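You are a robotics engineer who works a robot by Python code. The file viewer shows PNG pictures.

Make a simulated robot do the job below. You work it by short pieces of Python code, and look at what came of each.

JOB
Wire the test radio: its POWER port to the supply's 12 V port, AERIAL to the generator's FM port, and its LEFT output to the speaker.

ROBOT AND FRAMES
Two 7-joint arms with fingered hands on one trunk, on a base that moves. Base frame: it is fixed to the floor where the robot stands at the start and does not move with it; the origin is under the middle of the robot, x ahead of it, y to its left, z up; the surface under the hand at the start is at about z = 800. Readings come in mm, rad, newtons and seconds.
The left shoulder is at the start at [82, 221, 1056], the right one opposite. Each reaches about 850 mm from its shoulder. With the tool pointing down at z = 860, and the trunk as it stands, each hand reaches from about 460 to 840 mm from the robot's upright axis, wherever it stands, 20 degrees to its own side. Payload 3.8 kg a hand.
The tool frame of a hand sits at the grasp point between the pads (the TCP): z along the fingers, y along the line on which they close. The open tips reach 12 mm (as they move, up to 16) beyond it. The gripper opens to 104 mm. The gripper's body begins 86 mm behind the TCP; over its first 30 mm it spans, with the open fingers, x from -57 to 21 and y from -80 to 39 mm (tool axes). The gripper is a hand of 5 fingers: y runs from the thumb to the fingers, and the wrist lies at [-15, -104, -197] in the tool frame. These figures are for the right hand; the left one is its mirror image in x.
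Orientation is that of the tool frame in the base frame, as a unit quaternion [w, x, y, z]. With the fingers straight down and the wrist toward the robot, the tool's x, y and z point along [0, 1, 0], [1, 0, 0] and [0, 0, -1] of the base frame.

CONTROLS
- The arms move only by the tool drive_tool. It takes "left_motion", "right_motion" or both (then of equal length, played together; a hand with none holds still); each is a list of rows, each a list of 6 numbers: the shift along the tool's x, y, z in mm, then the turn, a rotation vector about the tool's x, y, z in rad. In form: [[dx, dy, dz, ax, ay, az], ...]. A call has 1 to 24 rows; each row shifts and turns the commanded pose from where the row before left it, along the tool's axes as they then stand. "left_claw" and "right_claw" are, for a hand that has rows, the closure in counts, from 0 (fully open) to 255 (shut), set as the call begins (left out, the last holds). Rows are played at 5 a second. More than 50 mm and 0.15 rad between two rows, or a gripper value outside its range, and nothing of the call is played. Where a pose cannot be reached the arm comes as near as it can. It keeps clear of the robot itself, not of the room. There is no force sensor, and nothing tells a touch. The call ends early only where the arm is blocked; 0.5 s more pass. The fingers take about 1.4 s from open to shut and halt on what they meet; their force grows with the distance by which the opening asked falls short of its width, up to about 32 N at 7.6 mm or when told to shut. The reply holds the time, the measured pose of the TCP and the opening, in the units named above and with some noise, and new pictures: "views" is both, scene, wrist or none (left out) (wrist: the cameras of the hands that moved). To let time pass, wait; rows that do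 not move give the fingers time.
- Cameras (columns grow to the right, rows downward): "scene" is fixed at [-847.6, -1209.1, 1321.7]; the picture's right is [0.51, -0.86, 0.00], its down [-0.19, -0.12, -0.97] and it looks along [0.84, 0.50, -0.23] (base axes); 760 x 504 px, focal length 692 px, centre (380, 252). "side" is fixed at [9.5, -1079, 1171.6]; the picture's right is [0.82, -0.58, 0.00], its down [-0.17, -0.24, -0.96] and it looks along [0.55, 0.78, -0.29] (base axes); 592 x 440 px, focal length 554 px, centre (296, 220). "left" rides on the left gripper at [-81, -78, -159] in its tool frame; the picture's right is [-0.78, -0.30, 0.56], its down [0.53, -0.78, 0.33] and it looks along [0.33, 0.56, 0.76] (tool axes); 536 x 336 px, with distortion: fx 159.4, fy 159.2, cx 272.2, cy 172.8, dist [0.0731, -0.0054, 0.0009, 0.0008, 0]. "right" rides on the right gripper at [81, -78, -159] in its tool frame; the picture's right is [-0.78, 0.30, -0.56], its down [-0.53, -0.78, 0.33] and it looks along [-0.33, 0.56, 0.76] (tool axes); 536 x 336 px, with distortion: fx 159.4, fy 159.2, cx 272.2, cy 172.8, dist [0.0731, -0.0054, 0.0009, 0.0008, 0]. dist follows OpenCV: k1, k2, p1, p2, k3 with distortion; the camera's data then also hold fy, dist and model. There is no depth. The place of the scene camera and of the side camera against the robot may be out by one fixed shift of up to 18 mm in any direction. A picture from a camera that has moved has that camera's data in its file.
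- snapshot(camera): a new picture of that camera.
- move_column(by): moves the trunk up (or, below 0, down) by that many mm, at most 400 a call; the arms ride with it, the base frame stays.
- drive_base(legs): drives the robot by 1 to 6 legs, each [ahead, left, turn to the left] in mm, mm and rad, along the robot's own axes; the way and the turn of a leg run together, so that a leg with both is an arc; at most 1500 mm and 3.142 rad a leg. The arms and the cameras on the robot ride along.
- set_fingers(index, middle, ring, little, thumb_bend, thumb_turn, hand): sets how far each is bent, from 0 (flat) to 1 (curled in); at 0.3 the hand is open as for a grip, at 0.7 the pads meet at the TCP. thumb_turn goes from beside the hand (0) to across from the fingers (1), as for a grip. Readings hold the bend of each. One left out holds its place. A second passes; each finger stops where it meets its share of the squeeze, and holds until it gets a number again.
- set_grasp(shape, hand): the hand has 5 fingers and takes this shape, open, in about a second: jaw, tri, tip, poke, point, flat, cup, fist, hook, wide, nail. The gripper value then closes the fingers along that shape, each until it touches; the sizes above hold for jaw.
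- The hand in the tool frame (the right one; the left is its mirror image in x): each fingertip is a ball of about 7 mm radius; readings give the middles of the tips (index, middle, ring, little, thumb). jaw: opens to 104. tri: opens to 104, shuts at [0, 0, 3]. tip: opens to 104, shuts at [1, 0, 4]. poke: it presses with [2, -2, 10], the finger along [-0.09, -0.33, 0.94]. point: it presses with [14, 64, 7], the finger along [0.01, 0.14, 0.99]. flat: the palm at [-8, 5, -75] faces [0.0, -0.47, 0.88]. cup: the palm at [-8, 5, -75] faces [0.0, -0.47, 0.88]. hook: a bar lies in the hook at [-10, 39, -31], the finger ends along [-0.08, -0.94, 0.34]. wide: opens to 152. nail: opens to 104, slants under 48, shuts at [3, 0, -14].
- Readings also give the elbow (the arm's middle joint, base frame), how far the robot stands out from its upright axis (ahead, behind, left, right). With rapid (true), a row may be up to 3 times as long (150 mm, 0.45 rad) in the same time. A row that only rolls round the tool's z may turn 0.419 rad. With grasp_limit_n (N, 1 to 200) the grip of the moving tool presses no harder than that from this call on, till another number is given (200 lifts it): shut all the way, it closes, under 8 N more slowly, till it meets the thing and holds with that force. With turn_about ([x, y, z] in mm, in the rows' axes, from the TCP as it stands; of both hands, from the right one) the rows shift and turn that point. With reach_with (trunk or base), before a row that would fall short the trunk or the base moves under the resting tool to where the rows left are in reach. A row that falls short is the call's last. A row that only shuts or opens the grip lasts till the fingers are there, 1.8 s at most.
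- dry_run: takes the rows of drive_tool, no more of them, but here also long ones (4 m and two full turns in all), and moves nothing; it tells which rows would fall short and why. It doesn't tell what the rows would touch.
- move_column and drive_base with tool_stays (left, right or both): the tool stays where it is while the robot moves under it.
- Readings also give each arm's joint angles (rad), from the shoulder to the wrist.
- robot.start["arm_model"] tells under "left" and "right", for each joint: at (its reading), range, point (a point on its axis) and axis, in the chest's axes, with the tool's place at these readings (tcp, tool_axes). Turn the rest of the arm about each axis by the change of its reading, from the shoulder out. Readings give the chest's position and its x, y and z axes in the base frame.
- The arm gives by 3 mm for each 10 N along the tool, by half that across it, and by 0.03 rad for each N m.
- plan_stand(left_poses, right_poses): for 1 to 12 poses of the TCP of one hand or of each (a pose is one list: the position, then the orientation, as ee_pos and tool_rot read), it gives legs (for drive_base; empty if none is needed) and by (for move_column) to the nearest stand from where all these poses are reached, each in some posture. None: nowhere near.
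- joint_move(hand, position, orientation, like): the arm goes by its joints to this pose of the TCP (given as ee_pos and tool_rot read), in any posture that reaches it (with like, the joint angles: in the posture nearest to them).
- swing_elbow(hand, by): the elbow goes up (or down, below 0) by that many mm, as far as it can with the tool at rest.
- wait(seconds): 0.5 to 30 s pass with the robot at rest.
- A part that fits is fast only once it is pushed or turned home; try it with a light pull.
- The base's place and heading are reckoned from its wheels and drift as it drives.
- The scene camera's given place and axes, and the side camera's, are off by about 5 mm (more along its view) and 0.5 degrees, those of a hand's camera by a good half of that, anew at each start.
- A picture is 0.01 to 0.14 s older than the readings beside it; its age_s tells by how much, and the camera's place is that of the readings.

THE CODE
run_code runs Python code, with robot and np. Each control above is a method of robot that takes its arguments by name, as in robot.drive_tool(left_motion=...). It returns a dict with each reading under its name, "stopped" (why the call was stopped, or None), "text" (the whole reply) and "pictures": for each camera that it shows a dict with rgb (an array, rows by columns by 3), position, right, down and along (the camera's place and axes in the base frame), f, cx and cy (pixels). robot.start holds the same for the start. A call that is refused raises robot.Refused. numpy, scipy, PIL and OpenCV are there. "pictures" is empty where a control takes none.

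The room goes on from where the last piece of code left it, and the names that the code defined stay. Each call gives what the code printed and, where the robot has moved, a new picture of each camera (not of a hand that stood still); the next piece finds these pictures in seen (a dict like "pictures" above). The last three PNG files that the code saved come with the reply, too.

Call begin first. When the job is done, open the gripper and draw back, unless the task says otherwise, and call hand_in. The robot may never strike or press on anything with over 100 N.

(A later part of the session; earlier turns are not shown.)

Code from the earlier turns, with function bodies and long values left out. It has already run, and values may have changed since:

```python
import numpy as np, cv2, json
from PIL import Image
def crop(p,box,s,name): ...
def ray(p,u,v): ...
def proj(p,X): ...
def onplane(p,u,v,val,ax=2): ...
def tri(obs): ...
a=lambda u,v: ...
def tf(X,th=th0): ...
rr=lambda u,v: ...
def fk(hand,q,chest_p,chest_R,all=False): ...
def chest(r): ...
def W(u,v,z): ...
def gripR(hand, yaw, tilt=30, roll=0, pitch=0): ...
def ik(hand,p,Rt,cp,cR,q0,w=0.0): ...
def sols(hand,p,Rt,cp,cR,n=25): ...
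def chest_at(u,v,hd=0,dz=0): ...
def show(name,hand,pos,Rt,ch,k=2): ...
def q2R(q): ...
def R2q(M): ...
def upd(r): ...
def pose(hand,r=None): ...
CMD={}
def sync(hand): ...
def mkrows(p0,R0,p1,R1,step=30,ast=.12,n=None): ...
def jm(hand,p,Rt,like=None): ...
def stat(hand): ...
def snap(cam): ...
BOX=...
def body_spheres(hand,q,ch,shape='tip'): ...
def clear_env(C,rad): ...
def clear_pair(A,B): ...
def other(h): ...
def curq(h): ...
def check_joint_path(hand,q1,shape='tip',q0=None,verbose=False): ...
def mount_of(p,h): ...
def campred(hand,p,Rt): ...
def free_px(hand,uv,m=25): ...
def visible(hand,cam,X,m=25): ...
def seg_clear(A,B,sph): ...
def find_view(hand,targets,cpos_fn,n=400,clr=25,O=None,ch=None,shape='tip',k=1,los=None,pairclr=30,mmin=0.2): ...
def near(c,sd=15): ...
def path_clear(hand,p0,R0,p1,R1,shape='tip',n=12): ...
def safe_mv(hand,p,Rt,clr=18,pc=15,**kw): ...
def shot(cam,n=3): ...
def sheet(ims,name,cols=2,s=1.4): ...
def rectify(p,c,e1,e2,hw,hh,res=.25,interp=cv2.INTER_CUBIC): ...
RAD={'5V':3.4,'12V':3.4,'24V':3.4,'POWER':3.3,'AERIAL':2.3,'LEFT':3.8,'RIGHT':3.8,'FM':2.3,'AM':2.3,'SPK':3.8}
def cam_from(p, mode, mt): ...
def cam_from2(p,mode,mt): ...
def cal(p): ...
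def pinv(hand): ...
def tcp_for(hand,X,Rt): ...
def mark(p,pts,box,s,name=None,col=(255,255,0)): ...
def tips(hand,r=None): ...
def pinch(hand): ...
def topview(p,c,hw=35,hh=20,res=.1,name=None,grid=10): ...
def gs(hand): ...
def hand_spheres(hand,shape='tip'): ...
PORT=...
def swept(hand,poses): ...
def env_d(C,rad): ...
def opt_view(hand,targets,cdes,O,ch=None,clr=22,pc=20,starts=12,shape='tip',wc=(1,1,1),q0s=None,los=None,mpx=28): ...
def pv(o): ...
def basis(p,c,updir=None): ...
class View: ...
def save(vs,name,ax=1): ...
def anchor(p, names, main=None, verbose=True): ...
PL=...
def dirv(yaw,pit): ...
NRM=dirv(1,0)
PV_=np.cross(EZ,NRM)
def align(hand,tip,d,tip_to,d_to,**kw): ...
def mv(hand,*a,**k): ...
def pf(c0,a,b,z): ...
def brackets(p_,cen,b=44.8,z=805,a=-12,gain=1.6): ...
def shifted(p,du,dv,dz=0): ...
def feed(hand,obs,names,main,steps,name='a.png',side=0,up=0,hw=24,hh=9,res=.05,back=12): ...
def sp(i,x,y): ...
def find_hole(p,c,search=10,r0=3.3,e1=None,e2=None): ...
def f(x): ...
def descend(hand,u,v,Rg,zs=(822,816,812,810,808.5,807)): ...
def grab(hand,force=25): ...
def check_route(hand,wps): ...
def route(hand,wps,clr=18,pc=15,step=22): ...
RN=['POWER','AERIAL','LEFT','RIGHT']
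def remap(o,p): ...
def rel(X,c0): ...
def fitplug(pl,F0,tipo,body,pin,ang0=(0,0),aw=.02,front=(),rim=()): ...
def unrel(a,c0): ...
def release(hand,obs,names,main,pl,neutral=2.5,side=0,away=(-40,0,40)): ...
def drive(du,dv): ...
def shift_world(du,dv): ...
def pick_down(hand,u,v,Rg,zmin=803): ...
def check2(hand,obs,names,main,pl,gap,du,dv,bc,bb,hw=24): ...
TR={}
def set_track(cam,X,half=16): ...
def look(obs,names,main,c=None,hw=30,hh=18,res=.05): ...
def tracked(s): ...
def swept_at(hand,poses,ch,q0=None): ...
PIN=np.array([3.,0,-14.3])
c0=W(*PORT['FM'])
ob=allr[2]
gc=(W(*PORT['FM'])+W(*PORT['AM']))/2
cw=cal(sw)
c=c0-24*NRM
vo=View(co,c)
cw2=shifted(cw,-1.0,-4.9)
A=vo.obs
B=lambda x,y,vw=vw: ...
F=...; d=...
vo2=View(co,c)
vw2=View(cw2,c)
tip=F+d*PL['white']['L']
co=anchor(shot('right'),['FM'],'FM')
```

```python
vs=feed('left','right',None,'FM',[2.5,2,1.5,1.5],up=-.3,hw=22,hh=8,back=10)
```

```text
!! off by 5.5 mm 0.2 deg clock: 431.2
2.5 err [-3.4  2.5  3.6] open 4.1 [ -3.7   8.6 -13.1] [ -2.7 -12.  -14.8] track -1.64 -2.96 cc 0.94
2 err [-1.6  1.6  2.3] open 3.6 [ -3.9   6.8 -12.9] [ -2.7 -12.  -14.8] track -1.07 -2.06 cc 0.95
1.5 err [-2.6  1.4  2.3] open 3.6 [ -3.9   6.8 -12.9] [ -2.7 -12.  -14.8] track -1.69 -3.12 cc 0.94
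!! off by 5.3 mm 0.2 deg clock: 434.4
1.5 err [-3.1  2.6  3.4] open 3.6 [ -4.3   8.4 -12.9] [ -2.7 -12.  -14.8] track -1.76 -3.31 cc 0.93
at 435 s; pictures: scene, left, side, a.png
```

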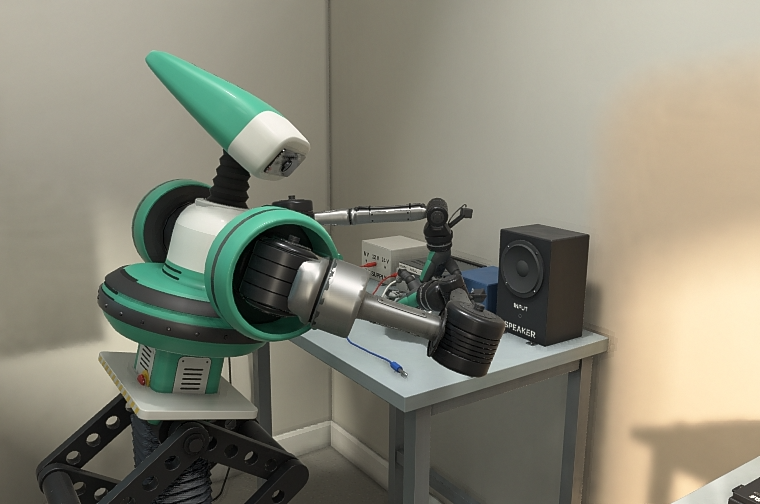

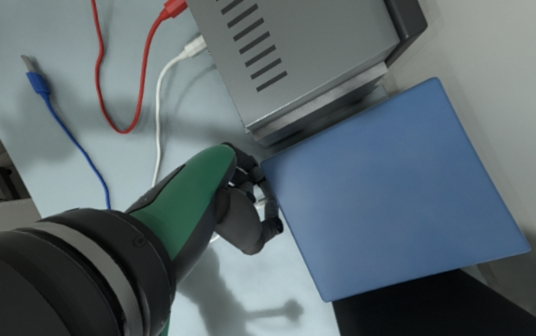

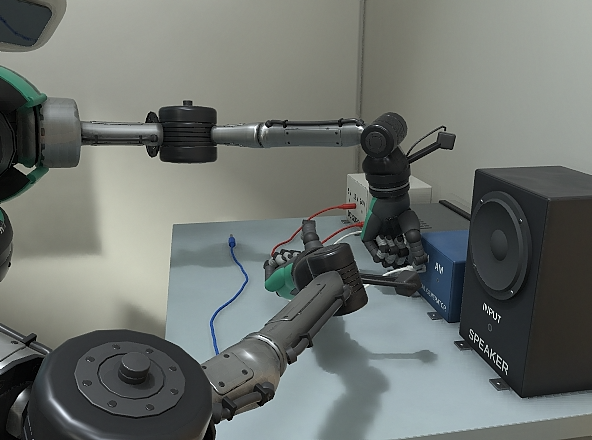

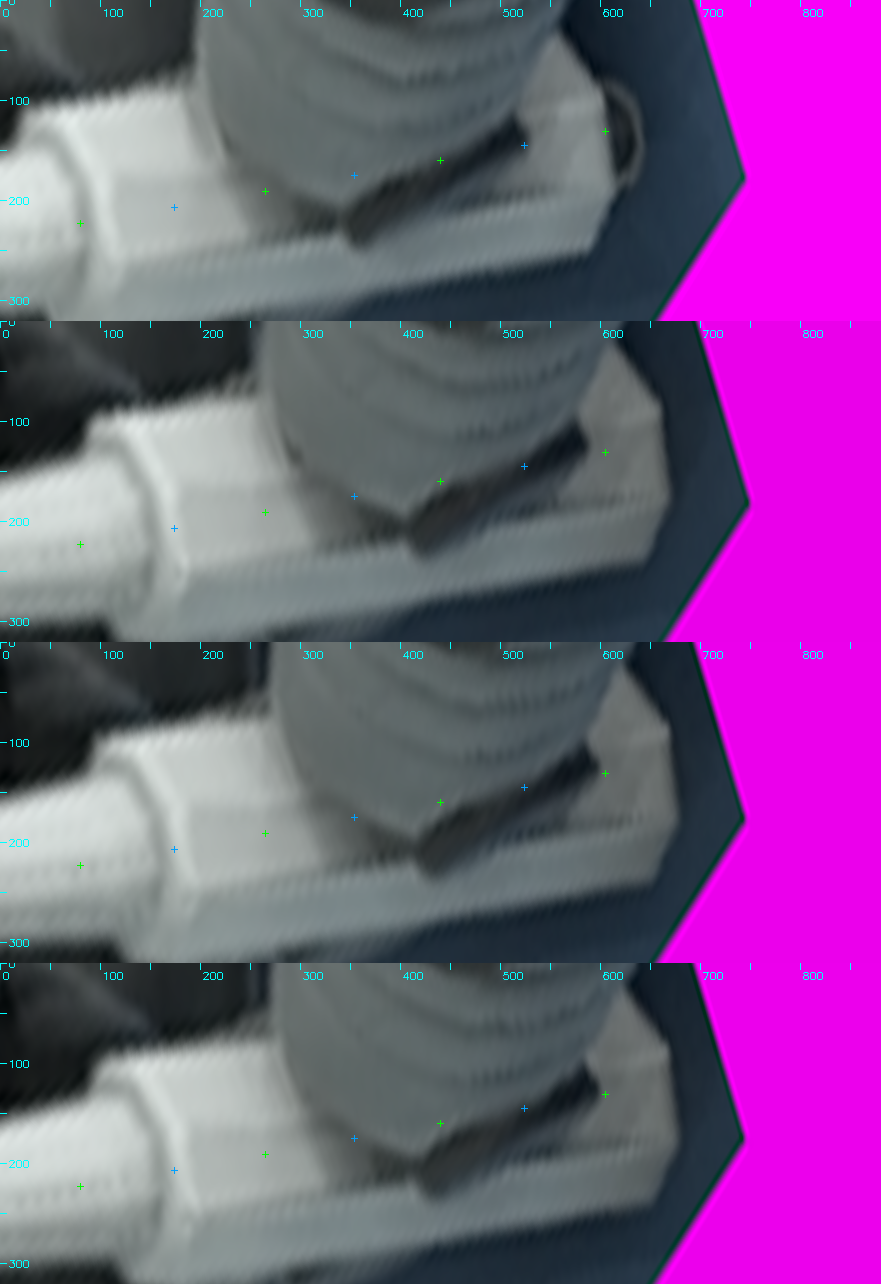

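```python
vs=feed('left','right',None,'FM',[-5.5,-3.5],hw=22,hh=8,back=10)
```

```text
-5.5 err [1.3 2.  2.6] open 3.6 [ -3.7   7.4 -12.7] [ -2.7 -12.  -14.8] track -0.27 -0.73 cc 0.94
!! off by 5.0 mm 0.4 deg clock: 437.2
-3.5 err [4.1 1.9 2.2] open 3.8 [ -3.7   7.4 -12.7] [ -2.5 -12.7 -14.7] track 0.70 0.84 cc 0.94
at 438 s; pictures: scene, side, a.png
```

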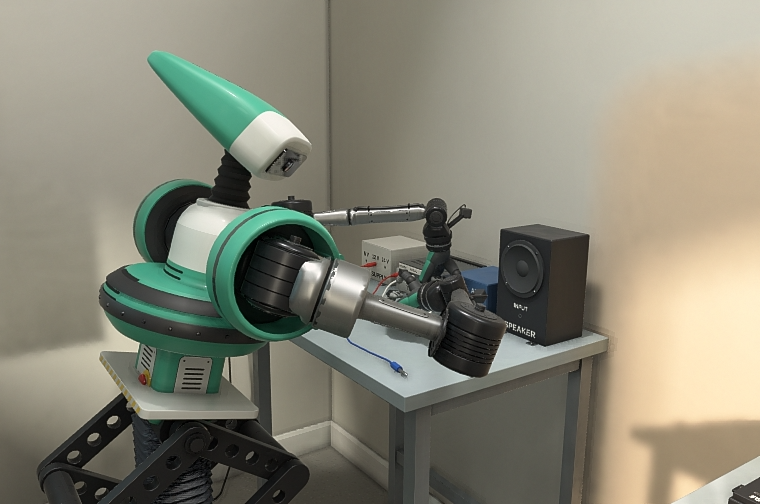

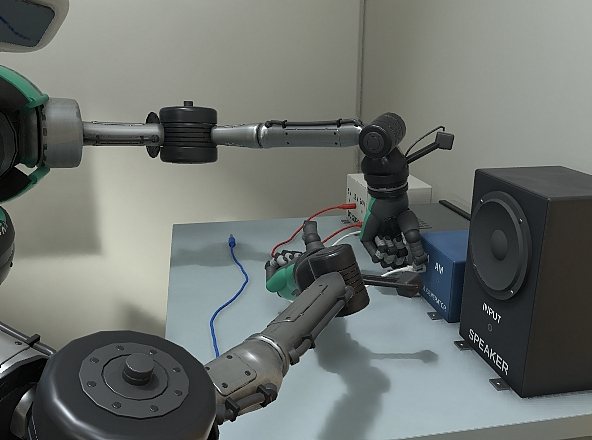

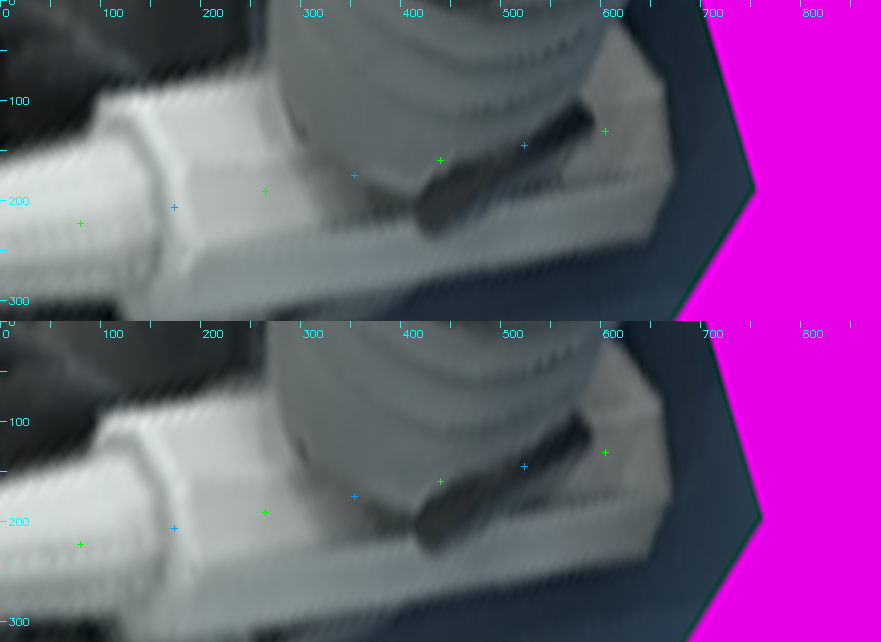

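```python
release('left','right',None,'FM','white',neutral=3.5,away=(-15,15,60))
route('right',[(ob['p']+W(-20,-90,25),ob['R']),(ob['p']+W(-30,-230,130),ob['R']),(W(600,-540,1040),gripR('right',80,25,0))])
route('left',[(W(700,-130,1080),gripR('left',-60,30,-15))])
```

```text
open 27.2 [ -1.8  21.4 -14.2] [ -1.6 -21.1 -14.7] dist 42.5 pinch [ 790.2 -210.1  850.7]
track 0.09 -0.09 cc 0.96
!! off by 5.6 mm 0.1 deg clock: 444.1
track -0.15 -0.25 cc 0.95
left T [ 766.  -185.4  923.2] err [2.7 4.5 2. ] rot [-0.11, -0.03, -0.03] open 27.2 q [1.831, 0.522, -1.337, 1.236, 1.316, -1.716, 2.421] elb [ 440.9    6.8 1065.4]
  leg [24. 89.]
  leg [ 49. 152.]
  leg [140. 251.]
every row is in reach
right T [ 591.1 -289.7  922.6] err [-0.9  1.5 -0.4] rot [0.12, 0.04, 0.2] open 27.0 q [1.396, 0.86, -1.346, 1.805, 2.485, -0.789, 2.004] elb [ 379.1 -756.2  975.6]
right T [ 581.5 -430.6 1028.2] err [-0.6  0.6  0.2] rot [0.18, 0.15, 0.12] open 27.0 q [1.484, 1.22, -1.169, 1.864, 2.679, -1.122, 2.04] elb [ 305.8 -821.3 1026. ]
right T [ 599.2 -538.3 1040.1] err [-0.8  1.7  0.1] rot [0.04, -0.14, -0.11] open 27.0 q [1.819, 1.335, -1.063, 2.171, 1.473, -1.328, 1.199] elb [ 277.4 -833.  1074.1]
  leg [ 37. 327.]
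every row is in reach
left T [ 700.9 -127.3 1080.2] err [0.9 2.7 0.2] rot [0.18, -0.36, 0.2] open 27.2 q [1.95, 0.93, -1.141, 1.621, 1.424, -1.545, 1.424] elb [ 365.6  105.  1098. ]
at 455 s; pictures: scene, right, left, side, a.png
```

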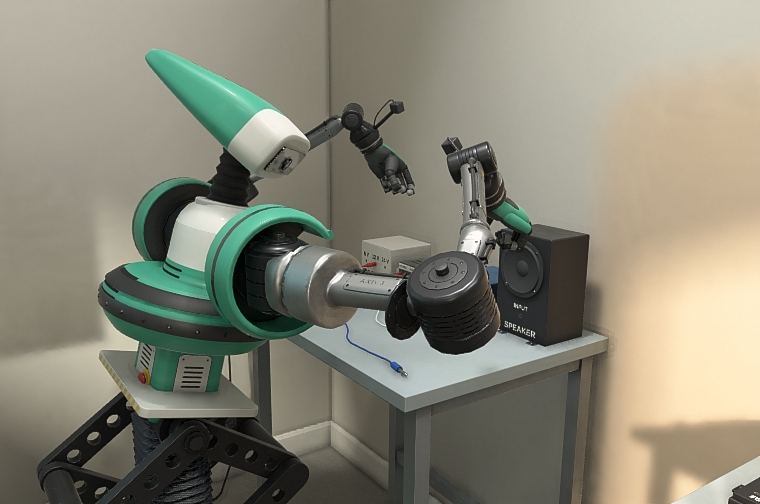

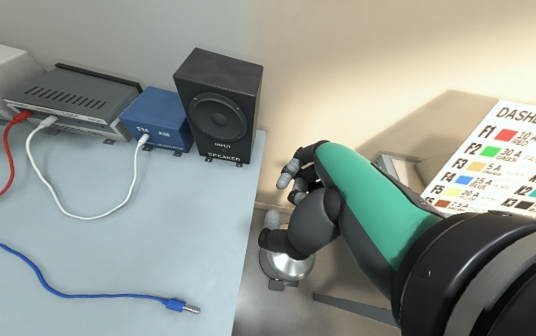

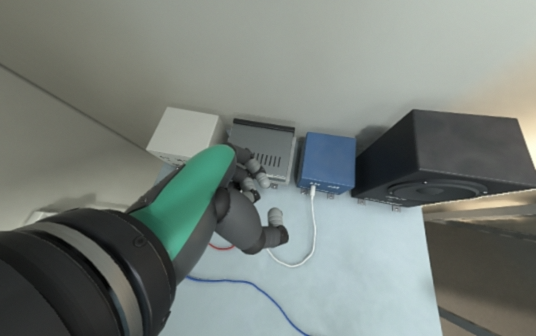

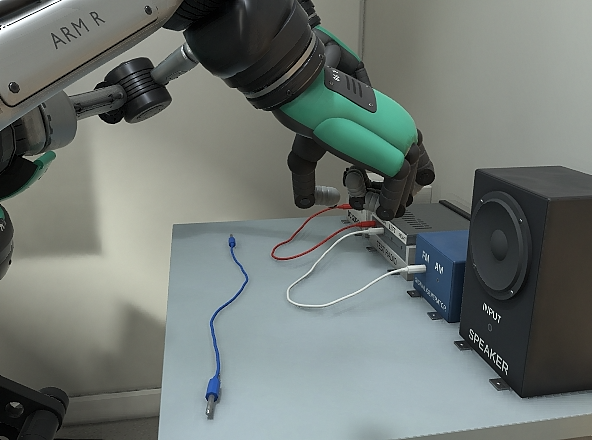

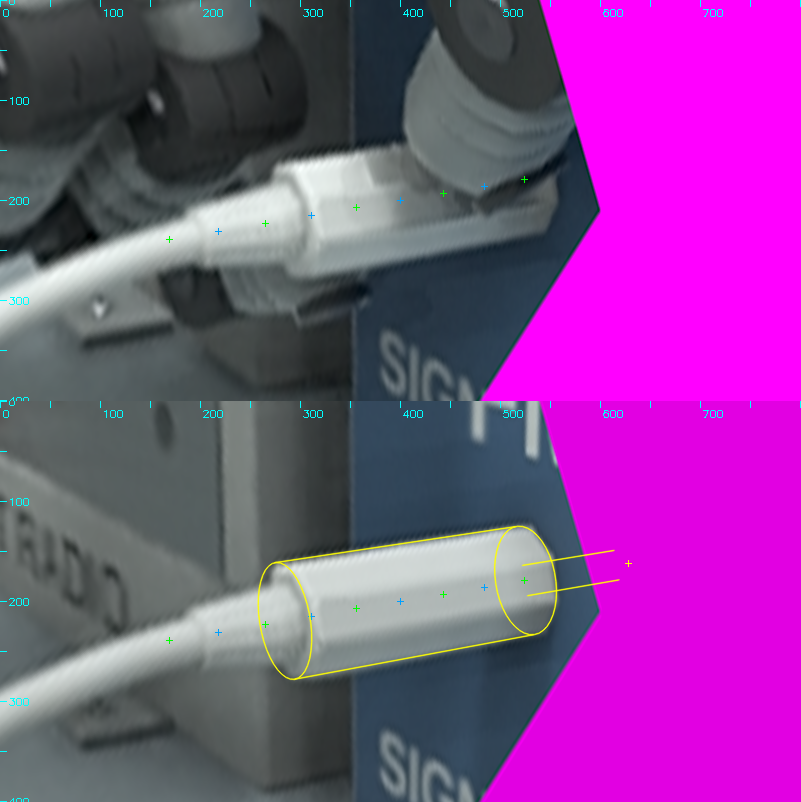

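```python
BOX['plugF']=([755,-224,843],[805,-210,858])
drive(-8,375)
Rg=gripR('right',90,20)
route('right',[(W(560,-20,920),Rg),(tcp_for('right',W(522,55,850),Rg),Rg)])
s1=shot('right')
for k in ['5V','24V','LEFT','RIGHT','AM']:
    o=find_hole(cal(s1),W(*PORT[k]),search=12,r0=RAD[k]); 
    if o: print(k,tf(o[2])-PORT[k],'%.1f %.1f'%(o[1],o[3]))
topview(cal(s1),(522,80,808),60,30,.1,'a.png');
```

```text
[87.4, -8.3, -0.421] [82.7 29.4  0. ] [664.0, 384.0, 513.0, 572.0]
left T [ 689.8  240.9 1080.8] err [0. 0. 0.] rot [0.0, 0.0, 0.0] open 27.2 q [1.948, 0.93, -1.141, 1.621, 1.424, -1.545, 1.426] elb [ 352.7  477.5 1097. ]
right T [ 587.  -170.7 1040. ] err [0. 0. 0.] rot [0.0, 0.0, 0.0] open 27.0 q [1.843, 1.34, -1.094, 2.171, 1.478, -1.318, 1.199] elb [ 260.2 -463.  1073.8]
  leg [121. 249.]
  leg [ 36. 236.]
every row is in reach
right T [561.2 -18.9 920.6] err [1.2 1.1 0.6] rot [-0.39, -0.12, 0.3] open 27.0 q [1.689, 0.967, -1.306, 2.314, 1.045, -1.302, 1.496] elb [ 356.7 -407.9 1045.1]
right T [522.   58.2 834.7] err [ 0.   1.1 -0.8] rot [-0.13, -0.13, 0.2] open 27.0 q [1.548, 0.707, -1.489, 2.321, 0.682, -1.372, 1.766] elb [ 400.7 -349.8  996.2]
5V [ 0.   9.  -4.2] 3.8 3.5
24V [ 0.   7.4 -3.8] 4.0 2.4
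LEFT [ 0.   6.9 -3.1] 3.6 3.0
RIGHT [ 0.   7.3 -3.1] 3.2 3.3
AM [ 0.  10.9 -2.1] 2.3 2.4
at 462 s; pictures: scene, right, left, side, a.png
```

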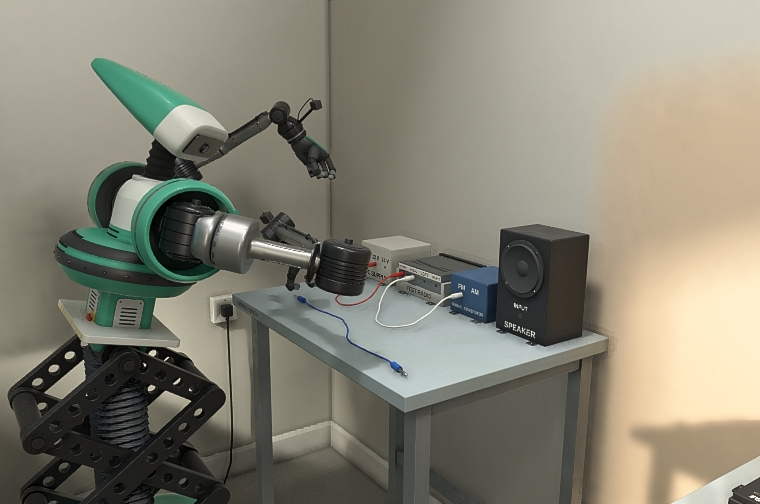

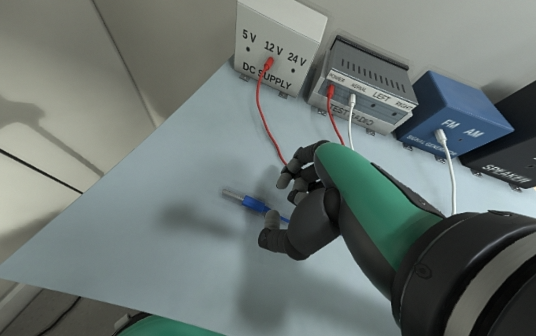

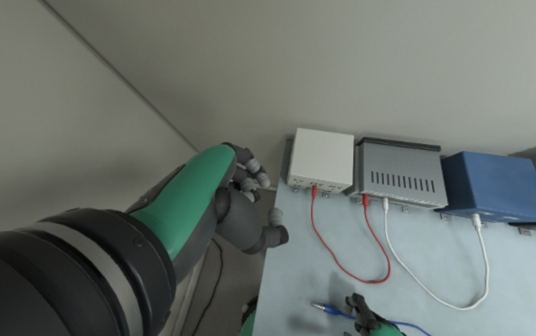

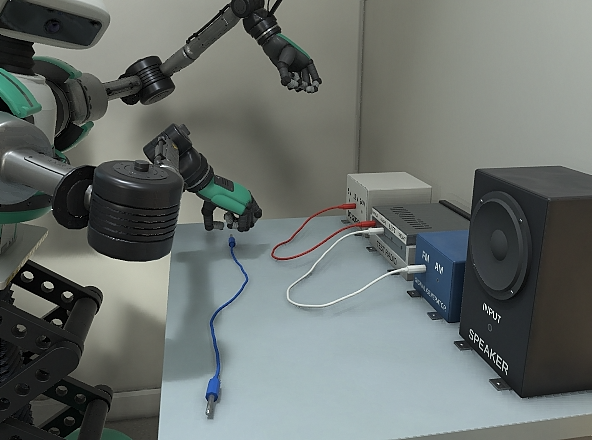

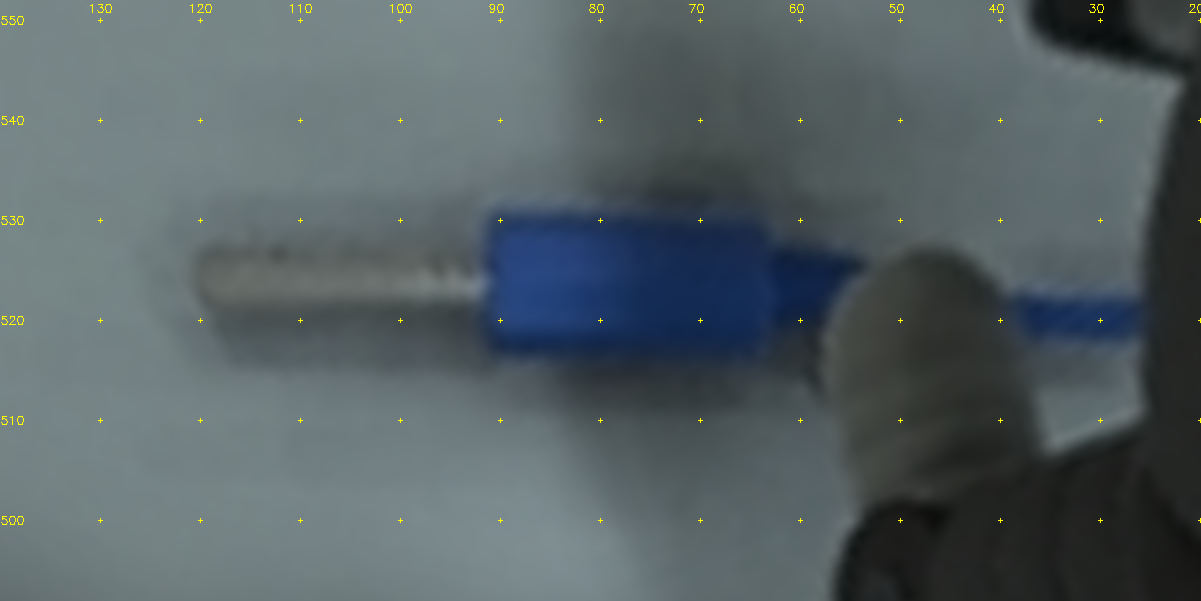

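```python
shift_world(-4,7)
Rg=gripR('right',88.7,19)
s2=pick_down('right',523.5,74.8,Rg)
```

```text
bias [ 1.4  0.4 -0.7]
812.0 [522.5  74.5 812.4] [-1.  -0.3  0.4] 27.0 [2.3, 21.0, -14.0] [2.0, -22.0, -14.9]
810.5 [523.6  74.8 810.5] [ 0.2 -0.  -0. ] 27.0 [2.3, 21.0, -14.0] [2.0, -22.0, -14.9]
809.0 [523.3  75.8 810.8] [-0.2  0.9  1.8] 27.0 [2.3, 21.0, -14.0] [2.0, -22.0, -14.9]
807.5 [522.9  73.5 807.9] [-0.6 -1.3  0.4] 27.0 [2.3, 21.0, -14.0] [2.0, -22.0, -14.9]
806.0 [523.1  73.6 807.6] [-0.4 -1.2  1.6] 27.0 [2.3, 21.0, -14.0] [2.0, -22.0, -14.9]
804.5 [523.4  74.8 809.1] [-0.2 -0.1  4.6] 27.1 [2.2, 21.3, -13.6] [1.0, -20.7, -15.5]
at 467 s; pictures: scene, right, side, a.png
```

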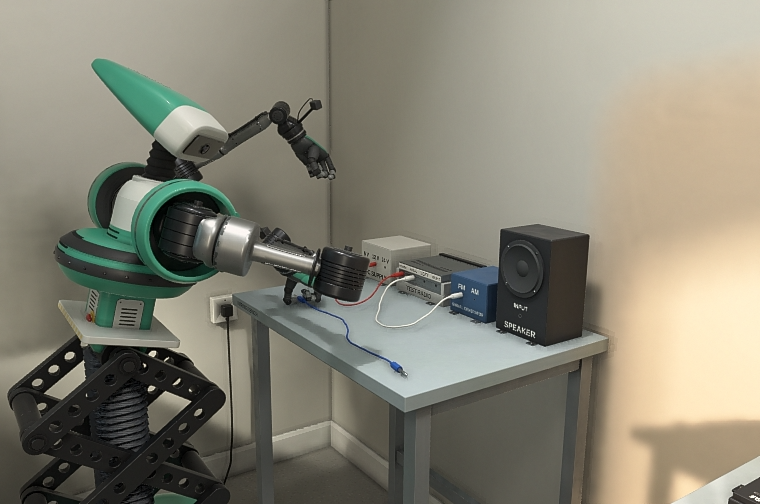

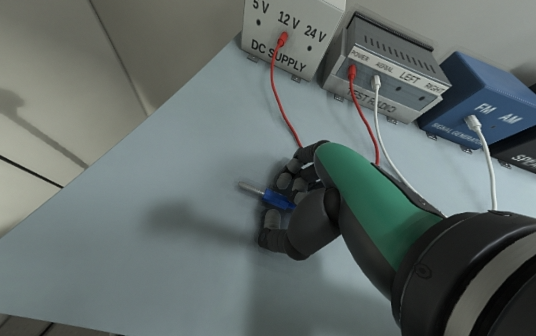

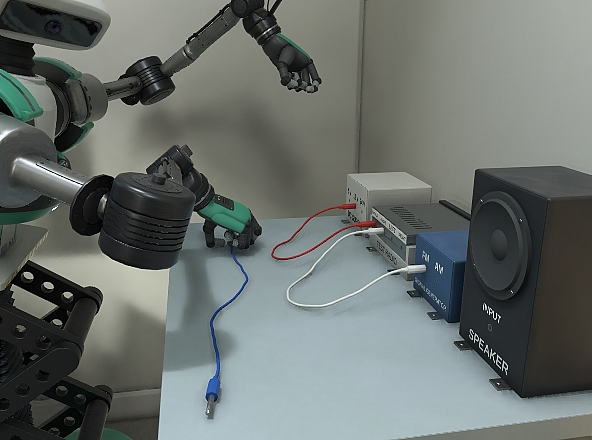

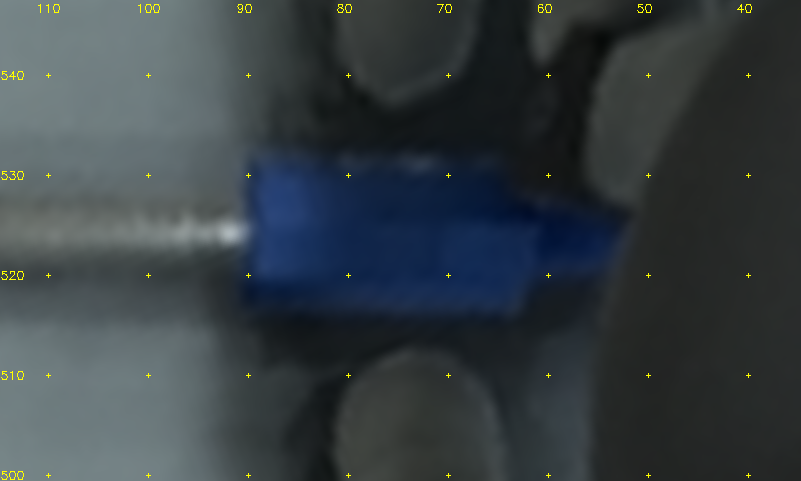

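```python
mv('right',CMD['right'][0]+W(0,0,1.5)); grab('right')
c0=W(*PORT['LEFT']); Ri=gripR('right',1,14,33); Rh=gripR('right',50,18,15)
mv('right',tcp_for('right',W(530,70,875),Rg),step=12)
mv('right',tcp_for('right',W(630,0,915),Rh),Rh,step=15,ast=.08); gs('right')
mv('right',tcp_for('right',c0-95*NRM+W(0,-12,25),Ri),Ri,step=12,ast=.08); gs('right')
mv('right',tcp_for('right',c0-80*NRM+W(0,-8,0),Ri),Ri,step=8); gs('right'); stat('right')
O=swept('right',[(tcp_for('right',c0-g*NRM-8*PV_,R_),R_) for g in(80,50,14) for R_ in(Ri,gripR('right',1,9,33))])
res=opt_view('left',[c0,c0-52*NRM],tuple(np.array(PORT['LEFT'])+[-72,125,36]),O,wc=(1.5,.6,2),q0s=np.array([1.58,0.09,-1.28,0.7,-0.19,0.38,0.39]),starts=12)
for o in res[:5]: pv(o)
```

```text
open 11.1 [  3.6  10.2 -12.9] [  2.7 -14.3 -15.5] dist 24.7 pinch [523.1  76.1 806.9]
open 8.9 [  2.8  11.  -13.1] [  2.8 -13.3 -14.1] dist 24.3 pinch [523.4  74.1 817.6]
open 7.4 [  4.7  10.1 -13.5] [  2.8 -12.3 -16.9] dist 22.7 pinch [523.5  74.  817.4]
open 7.4 [  4.7  10.1 -13.5] [  2.8 -12.3 -16.9] dist 22.7 pinch [631.    0.2 915.4]
open 7.4 [  4.7  10.1 -13.5] [  2.8 -12.3 -16.9] dist 22.7 pinch [702.5 -80.9 875.8]
open 7.4 [  4.7  10.1 -13.5] [  2.8 -12.3 -16.9] dist 22.7 pinch [718.3 -76.  851.7]
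right T [718.7 -68.  839.5] err [2.1 1.3 0.5] rot [0.03, 0.09, 0.12] open 7.4 q [1.543, 0.546, -1.203, 1.468, 1.108, -1.693, 2.525] elb [ 422.6 -309.7  998.6]
cost 16 cam [720.  74. 890.] tcp [863. -32. 970.] env 22 pair 20 vis 0.00 [1.35, 0.14, -0.83, 0.84, -0.63, 0.59, 0.5] elb [431. 278. 947.] px [414. 125.]
cost 17 cam [726.  77. 891.] tcp [865. -36. 968.] env 22 pair 20 vis -0.00 [1.69, 0.2, -1.68, 0.74, 0.54, 0.65, 0.04] elb [ 450.  290. 1022.] px [410. 125.]
cost 29 cam [722.  57. 898.] tcp [883. -42. 946.] env 21 pair 19 vis 0.00 [1.66, 0.15, -1.56, 0.7, 0.28, 0.47, 0.32] elb [ 451.  274. 1015.] px [397. 130.]
cost 42 cam [717.  97. 890.] tcp [869. -17. 931.] env 22 pair 20 vis 0.00 [1.47, 0.26, -1.13, 0.98, -1.08, 0.4, 0.9] elb [437. 307. 975.] px [321. 103.]
cost 51 cam [716.  97. 890.] tcp [869. -17. 931.] env 22 pair 20 vis 0.00 [1.4, 0.22, -0.98, 0.98, 1.84, -0.46, -2.15] elb [433. 299. 958.] px [321. 103.]
at 479 s; pictures: scene, right, side, a.png
```

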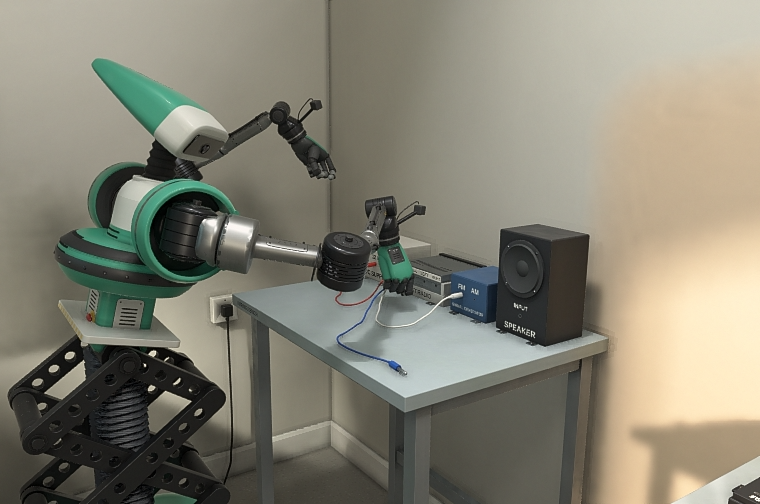

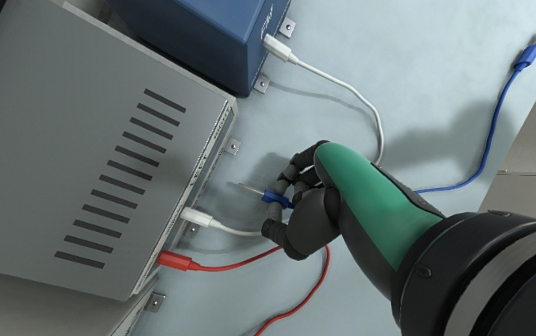

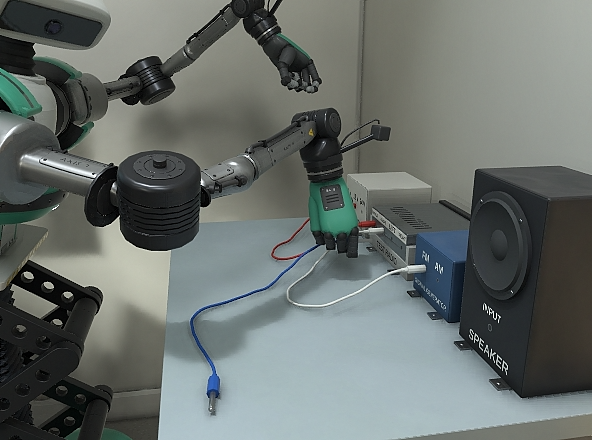

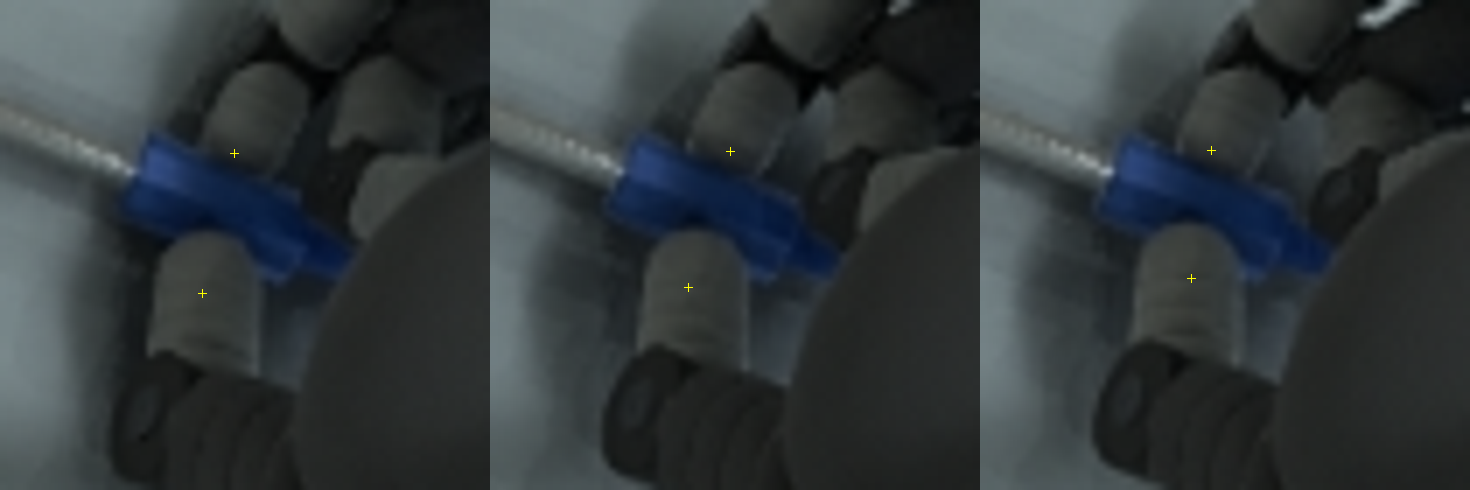

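```python
ob=res[0]
ok=route('left',[(ob['p']+W(-50,170,130),ob['R']),(ob['p']+W(-15,70,40),ob['R']),(ob['p'],ob['R'])])
if ok:
    mv('right',CMD['right'][0]+14*NRM,step=6); upd(robot.wait(seconds=.5)); gs('right')
    rc=(W(*PORT['POWER'])+W(*PORT['RIGHT']))/2
    so=shot('left'); sw=shot('right')
    co=anchor(so,['LEFT','RIGHT'],'LEFT'); cw=cal(sw)
    c=c0-36*NRM; vo=View(co,c,45); vw=View(cw,c,45); vo.cross(c0); vw.cross(c0); vo.ticks(); vw.ticks()
    Image.fromarray(np.concatenate([vo.im,vw.im,np.pad(brackets(cw,rc,b=59.5),((0,0),(0,200),(0,0)))],0)).save('a.png')
```

```text
leg [125. 186.]
  leg [56. 88.]
  leg [22. 46.]
every row is in reach
left T [ 812.6  139.7 1101.5] err [-0.   1.9  1.2] rot [-0.11, -0.24, -0.07] open 27.2 q [1.96, 0.808, -1.71, 1.309, 0.445, 0.6, 0.278] elb [ 379.2  450.3 1091.1]
left T [ 847.2   40.2 1011.8] err [-0.4  2.4  1.5] rot [-0.24, -0.04, 0.07] open 27.2 q [1.74, 0.52, -1.585, 1.11, 0.478, 0.541, 0.07] elb [ 427.6  379.  1032.7]
left T [862.6 -29.8 971.6] err [0.  2.3 1.3] rot [-0.25, -0.19, 0.1] open 27.2 q [1.651, 0.281, -1.539, 0.883, 0.466, 0.548, -0.003] elb [ 449.   310.8 1007.6]
open 6.9 [  2.2   9.5 -14.2] [  2.9 -14.2 -14.7] dist 23.7 pinch [731.8 -76.  851. ]
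anchor ['LEFT', 'RIGHT'] [-1.4 -0.3  0.7] [ 0.5 -0.2 -0.7] res [-0.1  0.1  0.5 -0.6]
at 490 s; pictures: scene, right, left, side, a.png
```

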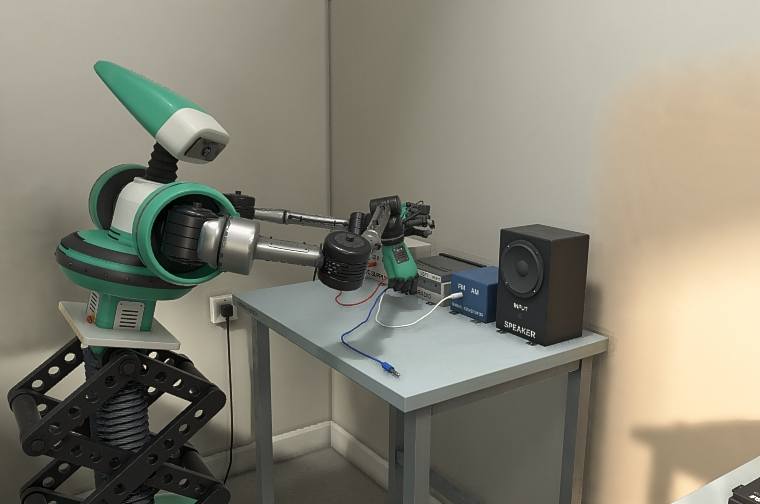

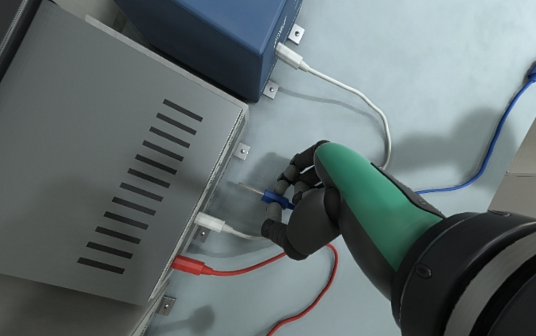

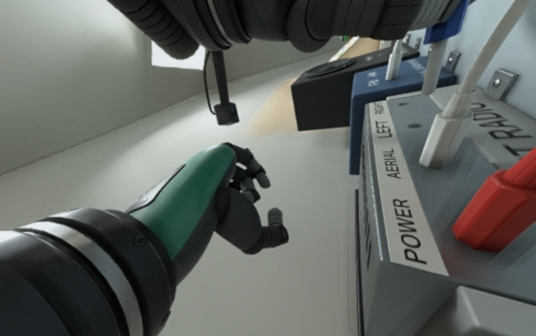

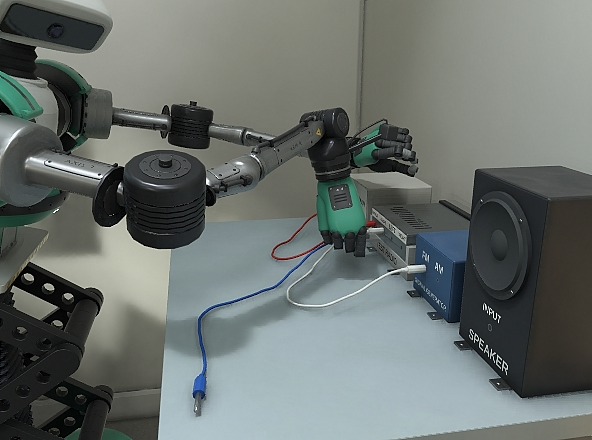

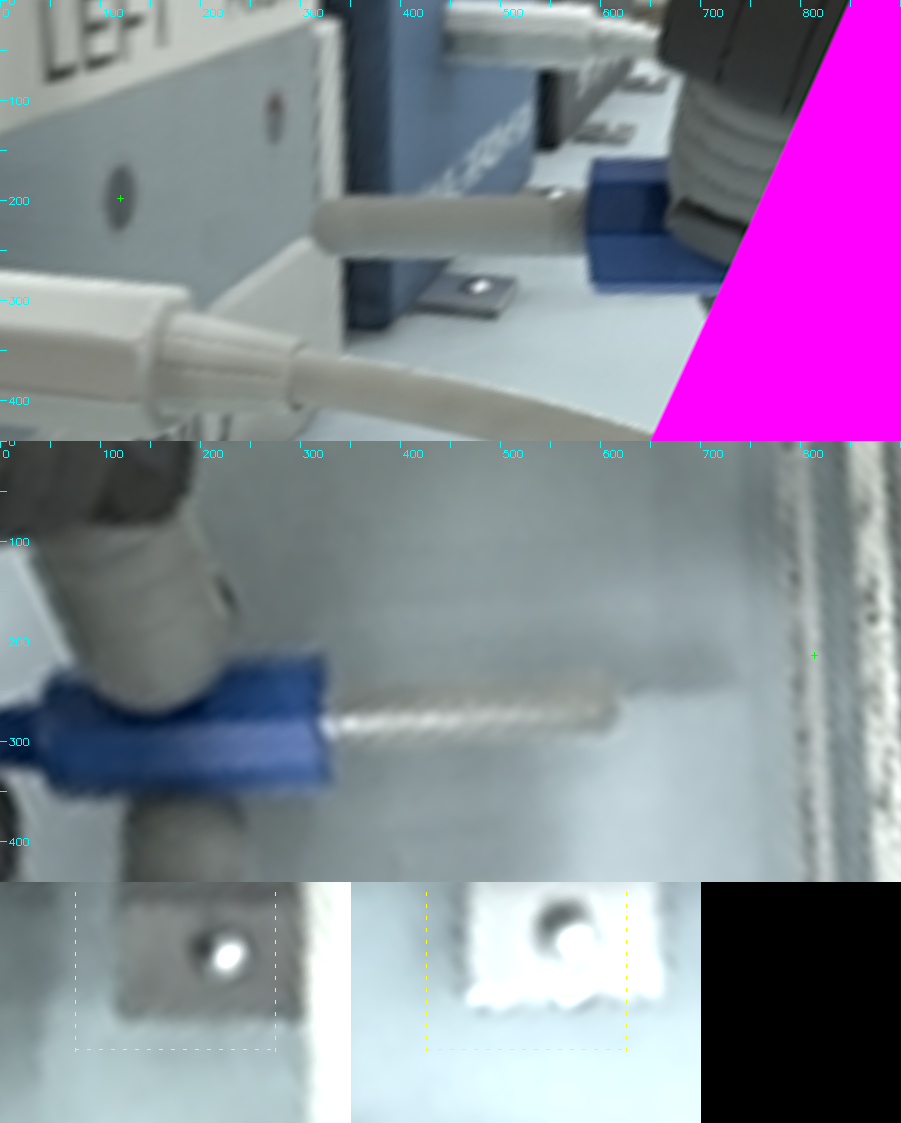

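```python
import inspect
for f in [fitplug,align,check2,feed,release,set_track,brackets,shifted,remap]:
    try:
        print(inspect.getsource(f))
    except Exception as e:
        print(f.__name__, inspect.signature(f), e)
print(PL, PORT, PIN)
```

```text
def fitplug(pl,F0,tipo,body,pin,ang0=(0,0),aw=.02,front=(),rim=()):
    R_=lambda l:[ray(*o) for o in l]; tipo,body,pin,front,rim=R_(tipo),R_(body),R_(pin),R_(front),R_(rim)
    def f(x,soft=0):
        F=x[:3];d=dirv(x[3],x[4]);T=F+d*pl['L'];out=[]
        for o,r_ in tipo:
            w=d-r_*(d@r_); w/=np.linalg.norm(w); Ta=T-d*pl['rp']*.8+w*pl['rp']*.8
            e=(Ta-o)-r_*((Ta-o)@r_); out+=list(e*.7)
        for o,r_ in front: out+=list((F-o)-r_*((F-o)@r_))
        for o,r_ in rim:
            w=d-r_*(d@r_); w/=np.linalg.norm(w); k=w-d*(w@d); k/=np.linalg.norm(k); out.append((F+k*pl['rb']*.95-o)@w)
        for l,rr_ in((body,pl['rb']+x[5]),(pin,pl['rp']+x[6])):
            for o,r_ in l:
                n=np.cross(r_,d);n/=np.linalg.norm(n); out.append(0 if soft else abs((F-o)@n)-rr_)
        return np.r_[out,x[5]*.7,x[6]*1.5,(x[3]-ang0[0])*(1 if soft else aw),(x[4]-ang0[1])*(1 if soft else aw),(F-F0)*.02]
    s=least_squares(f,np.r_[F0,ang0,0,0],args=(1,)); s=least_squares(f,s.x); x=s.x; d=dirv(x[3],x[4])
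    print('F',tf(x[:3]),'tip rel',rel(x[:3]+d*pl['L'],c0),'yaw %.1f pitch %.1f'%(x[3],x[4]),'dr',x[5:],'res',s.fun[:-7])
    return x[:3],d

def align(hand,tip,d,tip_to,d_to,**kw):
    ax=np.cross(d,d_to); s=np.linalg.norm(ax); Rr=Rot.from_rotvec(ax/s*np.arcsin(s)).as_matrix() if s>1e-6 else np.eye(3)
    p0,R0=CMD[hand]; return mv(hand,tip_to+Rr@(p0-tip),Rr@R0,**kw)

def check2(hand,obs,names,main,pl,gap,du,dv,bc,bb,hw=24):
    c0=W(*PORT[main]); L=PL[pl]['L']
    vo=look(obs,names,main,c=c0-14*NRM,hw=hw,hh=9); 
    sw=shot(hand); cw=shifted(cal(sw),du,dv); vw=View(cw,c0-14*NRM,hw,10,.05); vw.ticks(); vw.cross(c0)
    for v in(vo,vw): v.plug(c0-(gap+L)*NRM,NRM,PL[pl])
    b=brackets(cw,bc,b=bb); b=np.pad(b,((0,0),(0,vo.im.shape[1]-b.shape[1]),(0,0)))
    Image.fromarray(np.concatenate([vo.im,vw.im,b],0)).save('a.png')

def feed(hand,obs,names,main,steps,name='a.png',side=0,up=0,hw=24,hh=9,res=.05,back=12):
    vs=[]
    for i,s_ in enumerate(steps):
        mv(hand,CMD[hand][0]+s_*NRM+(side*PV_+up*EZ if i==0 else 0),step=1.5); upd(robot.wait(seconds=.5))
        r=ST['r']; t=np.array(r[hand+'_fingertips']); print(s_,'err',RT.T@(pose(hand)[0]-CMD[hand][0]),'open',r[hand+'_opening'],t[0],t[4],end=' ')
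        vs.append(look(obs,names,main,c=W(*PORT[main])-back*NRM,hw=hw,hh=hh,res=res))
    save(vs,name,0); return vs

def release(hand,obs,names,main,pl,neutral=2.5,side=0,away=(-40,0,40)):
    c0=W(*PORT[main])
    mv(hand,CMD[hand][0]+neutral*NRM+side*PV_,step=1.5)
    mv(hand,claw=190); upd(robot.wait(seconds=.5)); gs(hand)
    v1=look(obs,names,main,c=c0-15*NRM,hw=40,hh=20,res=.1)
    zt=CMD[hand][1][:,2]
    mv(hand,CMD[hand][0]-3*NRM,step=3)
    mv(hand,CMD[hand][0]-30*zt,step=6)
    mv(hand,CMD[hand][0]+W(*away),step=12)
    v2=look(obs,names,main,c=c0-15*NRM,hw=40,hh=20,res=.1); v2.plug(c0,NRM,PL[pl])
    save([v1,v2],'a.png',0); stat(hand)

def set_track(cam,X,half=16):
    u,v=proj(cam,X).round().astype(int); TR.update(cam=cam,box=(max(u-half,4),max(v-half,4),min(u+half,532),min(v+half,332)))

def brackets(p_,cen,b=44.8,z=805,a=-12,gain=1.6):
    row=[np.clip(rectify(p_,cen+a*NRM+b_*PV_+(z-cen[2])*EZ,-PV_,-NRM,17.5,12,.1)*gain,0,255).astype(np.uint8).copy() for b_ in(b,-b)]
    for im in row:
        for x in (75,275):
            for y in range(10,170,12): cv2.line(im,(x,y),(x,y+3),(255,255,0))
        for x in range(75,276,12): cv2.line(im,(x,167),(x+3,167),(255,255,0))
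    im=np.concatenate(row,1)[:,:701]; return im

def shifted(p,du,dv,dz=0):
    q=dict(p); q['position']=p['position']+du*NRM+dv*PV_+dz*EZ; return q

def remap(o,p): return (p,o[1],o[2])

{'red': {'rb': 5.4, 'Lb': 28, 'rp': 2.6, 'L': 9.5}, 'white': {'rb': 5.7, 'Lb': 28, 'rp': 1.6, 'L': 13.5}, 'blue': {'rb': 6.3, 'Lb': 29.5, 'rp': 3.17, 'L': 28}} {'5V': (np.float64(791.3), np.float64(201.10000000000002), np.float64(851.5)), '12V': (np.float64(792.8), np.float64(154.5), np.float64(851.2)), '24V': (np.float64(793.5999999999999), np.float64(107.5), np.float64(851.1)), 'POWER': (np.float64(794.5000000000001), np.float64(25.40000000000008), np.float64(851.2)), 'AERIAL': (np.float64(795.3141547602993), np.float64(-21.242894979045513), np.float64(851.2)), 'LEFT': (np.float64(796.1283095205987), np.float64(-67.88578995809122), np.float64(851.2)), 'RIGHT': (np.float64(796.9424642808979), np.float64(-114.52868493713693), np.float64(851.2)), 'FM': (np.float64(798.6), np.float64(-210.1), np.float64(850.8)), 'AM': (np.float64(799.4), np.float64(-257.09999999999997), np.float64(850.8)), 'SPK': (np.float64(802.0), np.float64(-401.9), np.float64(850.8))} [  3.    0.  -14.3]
at 490 s; pictures: none, as the robot has not moved
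```

```python
PL['blue'].update(rb=6.5,Lb=28,rp=3.0,L=29)
cw2=shifted(cw,-2.7,4.2); A=vo.obs; B=lambda x,y,vw=vw: remap(vw.obs(x,y),cw2)
F0=c0-48*NRM
F,d=fitplug(PL['blue'],F0,[A(311,226),B(620,265)],
  [A(600,158),A(665,159),A(600,292),A(715,293),B(240,216),B(320,214),B(60,226),B(60,352),B(320,344)],
  [A(350,197),A(570,194),A(350,255),A(570,256),B(350,251),B(350,305),B(590,240),B(590,291)],(1,-3),front=[B(328,279)],rim=[A(586,225)])
print(rel(F,c0))
vo=View(co,c,45); vw=View(cw2,c,45)
for v in (vo,vw): v.plug(F+d*29,d,PL['blue']) ; v.cross(c0)
save([vo,vw],'a.png',0)
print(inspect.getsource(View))
```

```text
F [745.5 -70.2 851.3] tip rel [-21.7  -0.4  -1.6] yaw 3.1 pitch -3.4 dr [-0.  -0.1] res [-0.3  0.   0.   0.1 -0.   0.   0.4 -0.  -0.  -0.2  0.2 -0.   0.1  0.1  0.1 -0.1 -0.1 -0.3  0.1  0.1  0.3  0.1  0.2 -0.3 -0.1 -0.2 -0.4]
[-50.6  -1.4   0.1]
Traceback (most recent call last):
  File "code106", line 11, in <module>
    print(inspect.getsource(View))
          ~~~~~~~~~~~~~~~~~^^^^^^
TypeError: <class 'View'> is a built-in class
at 490 s; pictures: a.png
```

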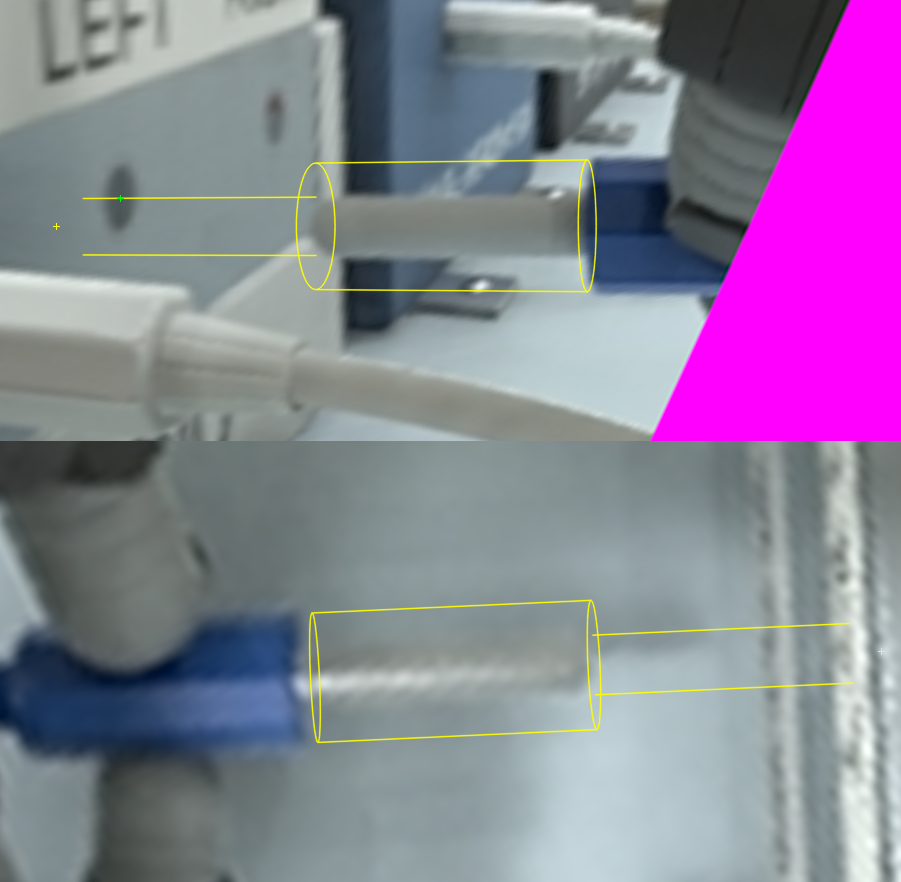

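```python
print(RN)
align('right',F+d*29,d,c0-6*NRM,dirv(1,.3),step=2.5,ast=.03)
upd(robot.wait(seconds=.5))
check2('right','left',RN,'LEFT','blue',6,-2.7,4.2,rc,59.5,hw=34)
stat('right')
```

```text
['POWER', 'AERIAL', 'LEFT', 'RIGHT']
anchor ['LEFT', 'RIGHT'] [-1.3 -0.4  0.9] [ 0.6 -0.3 -0.7] res [-0.1  0.1  0.7 -0.6]
right T [748.2 -67.9 836.8] err [ 1.2 -1.1 -1. ] rot [-0.08, 0.27, 0.09] open 6.7 q [1.566, 0.497, -1.204, 1.381, 1.052, -1.646, 2.525] elb [ 434.7 -301.8  998.5]
at 492 s; pictures: scene, right, side, a.png
```

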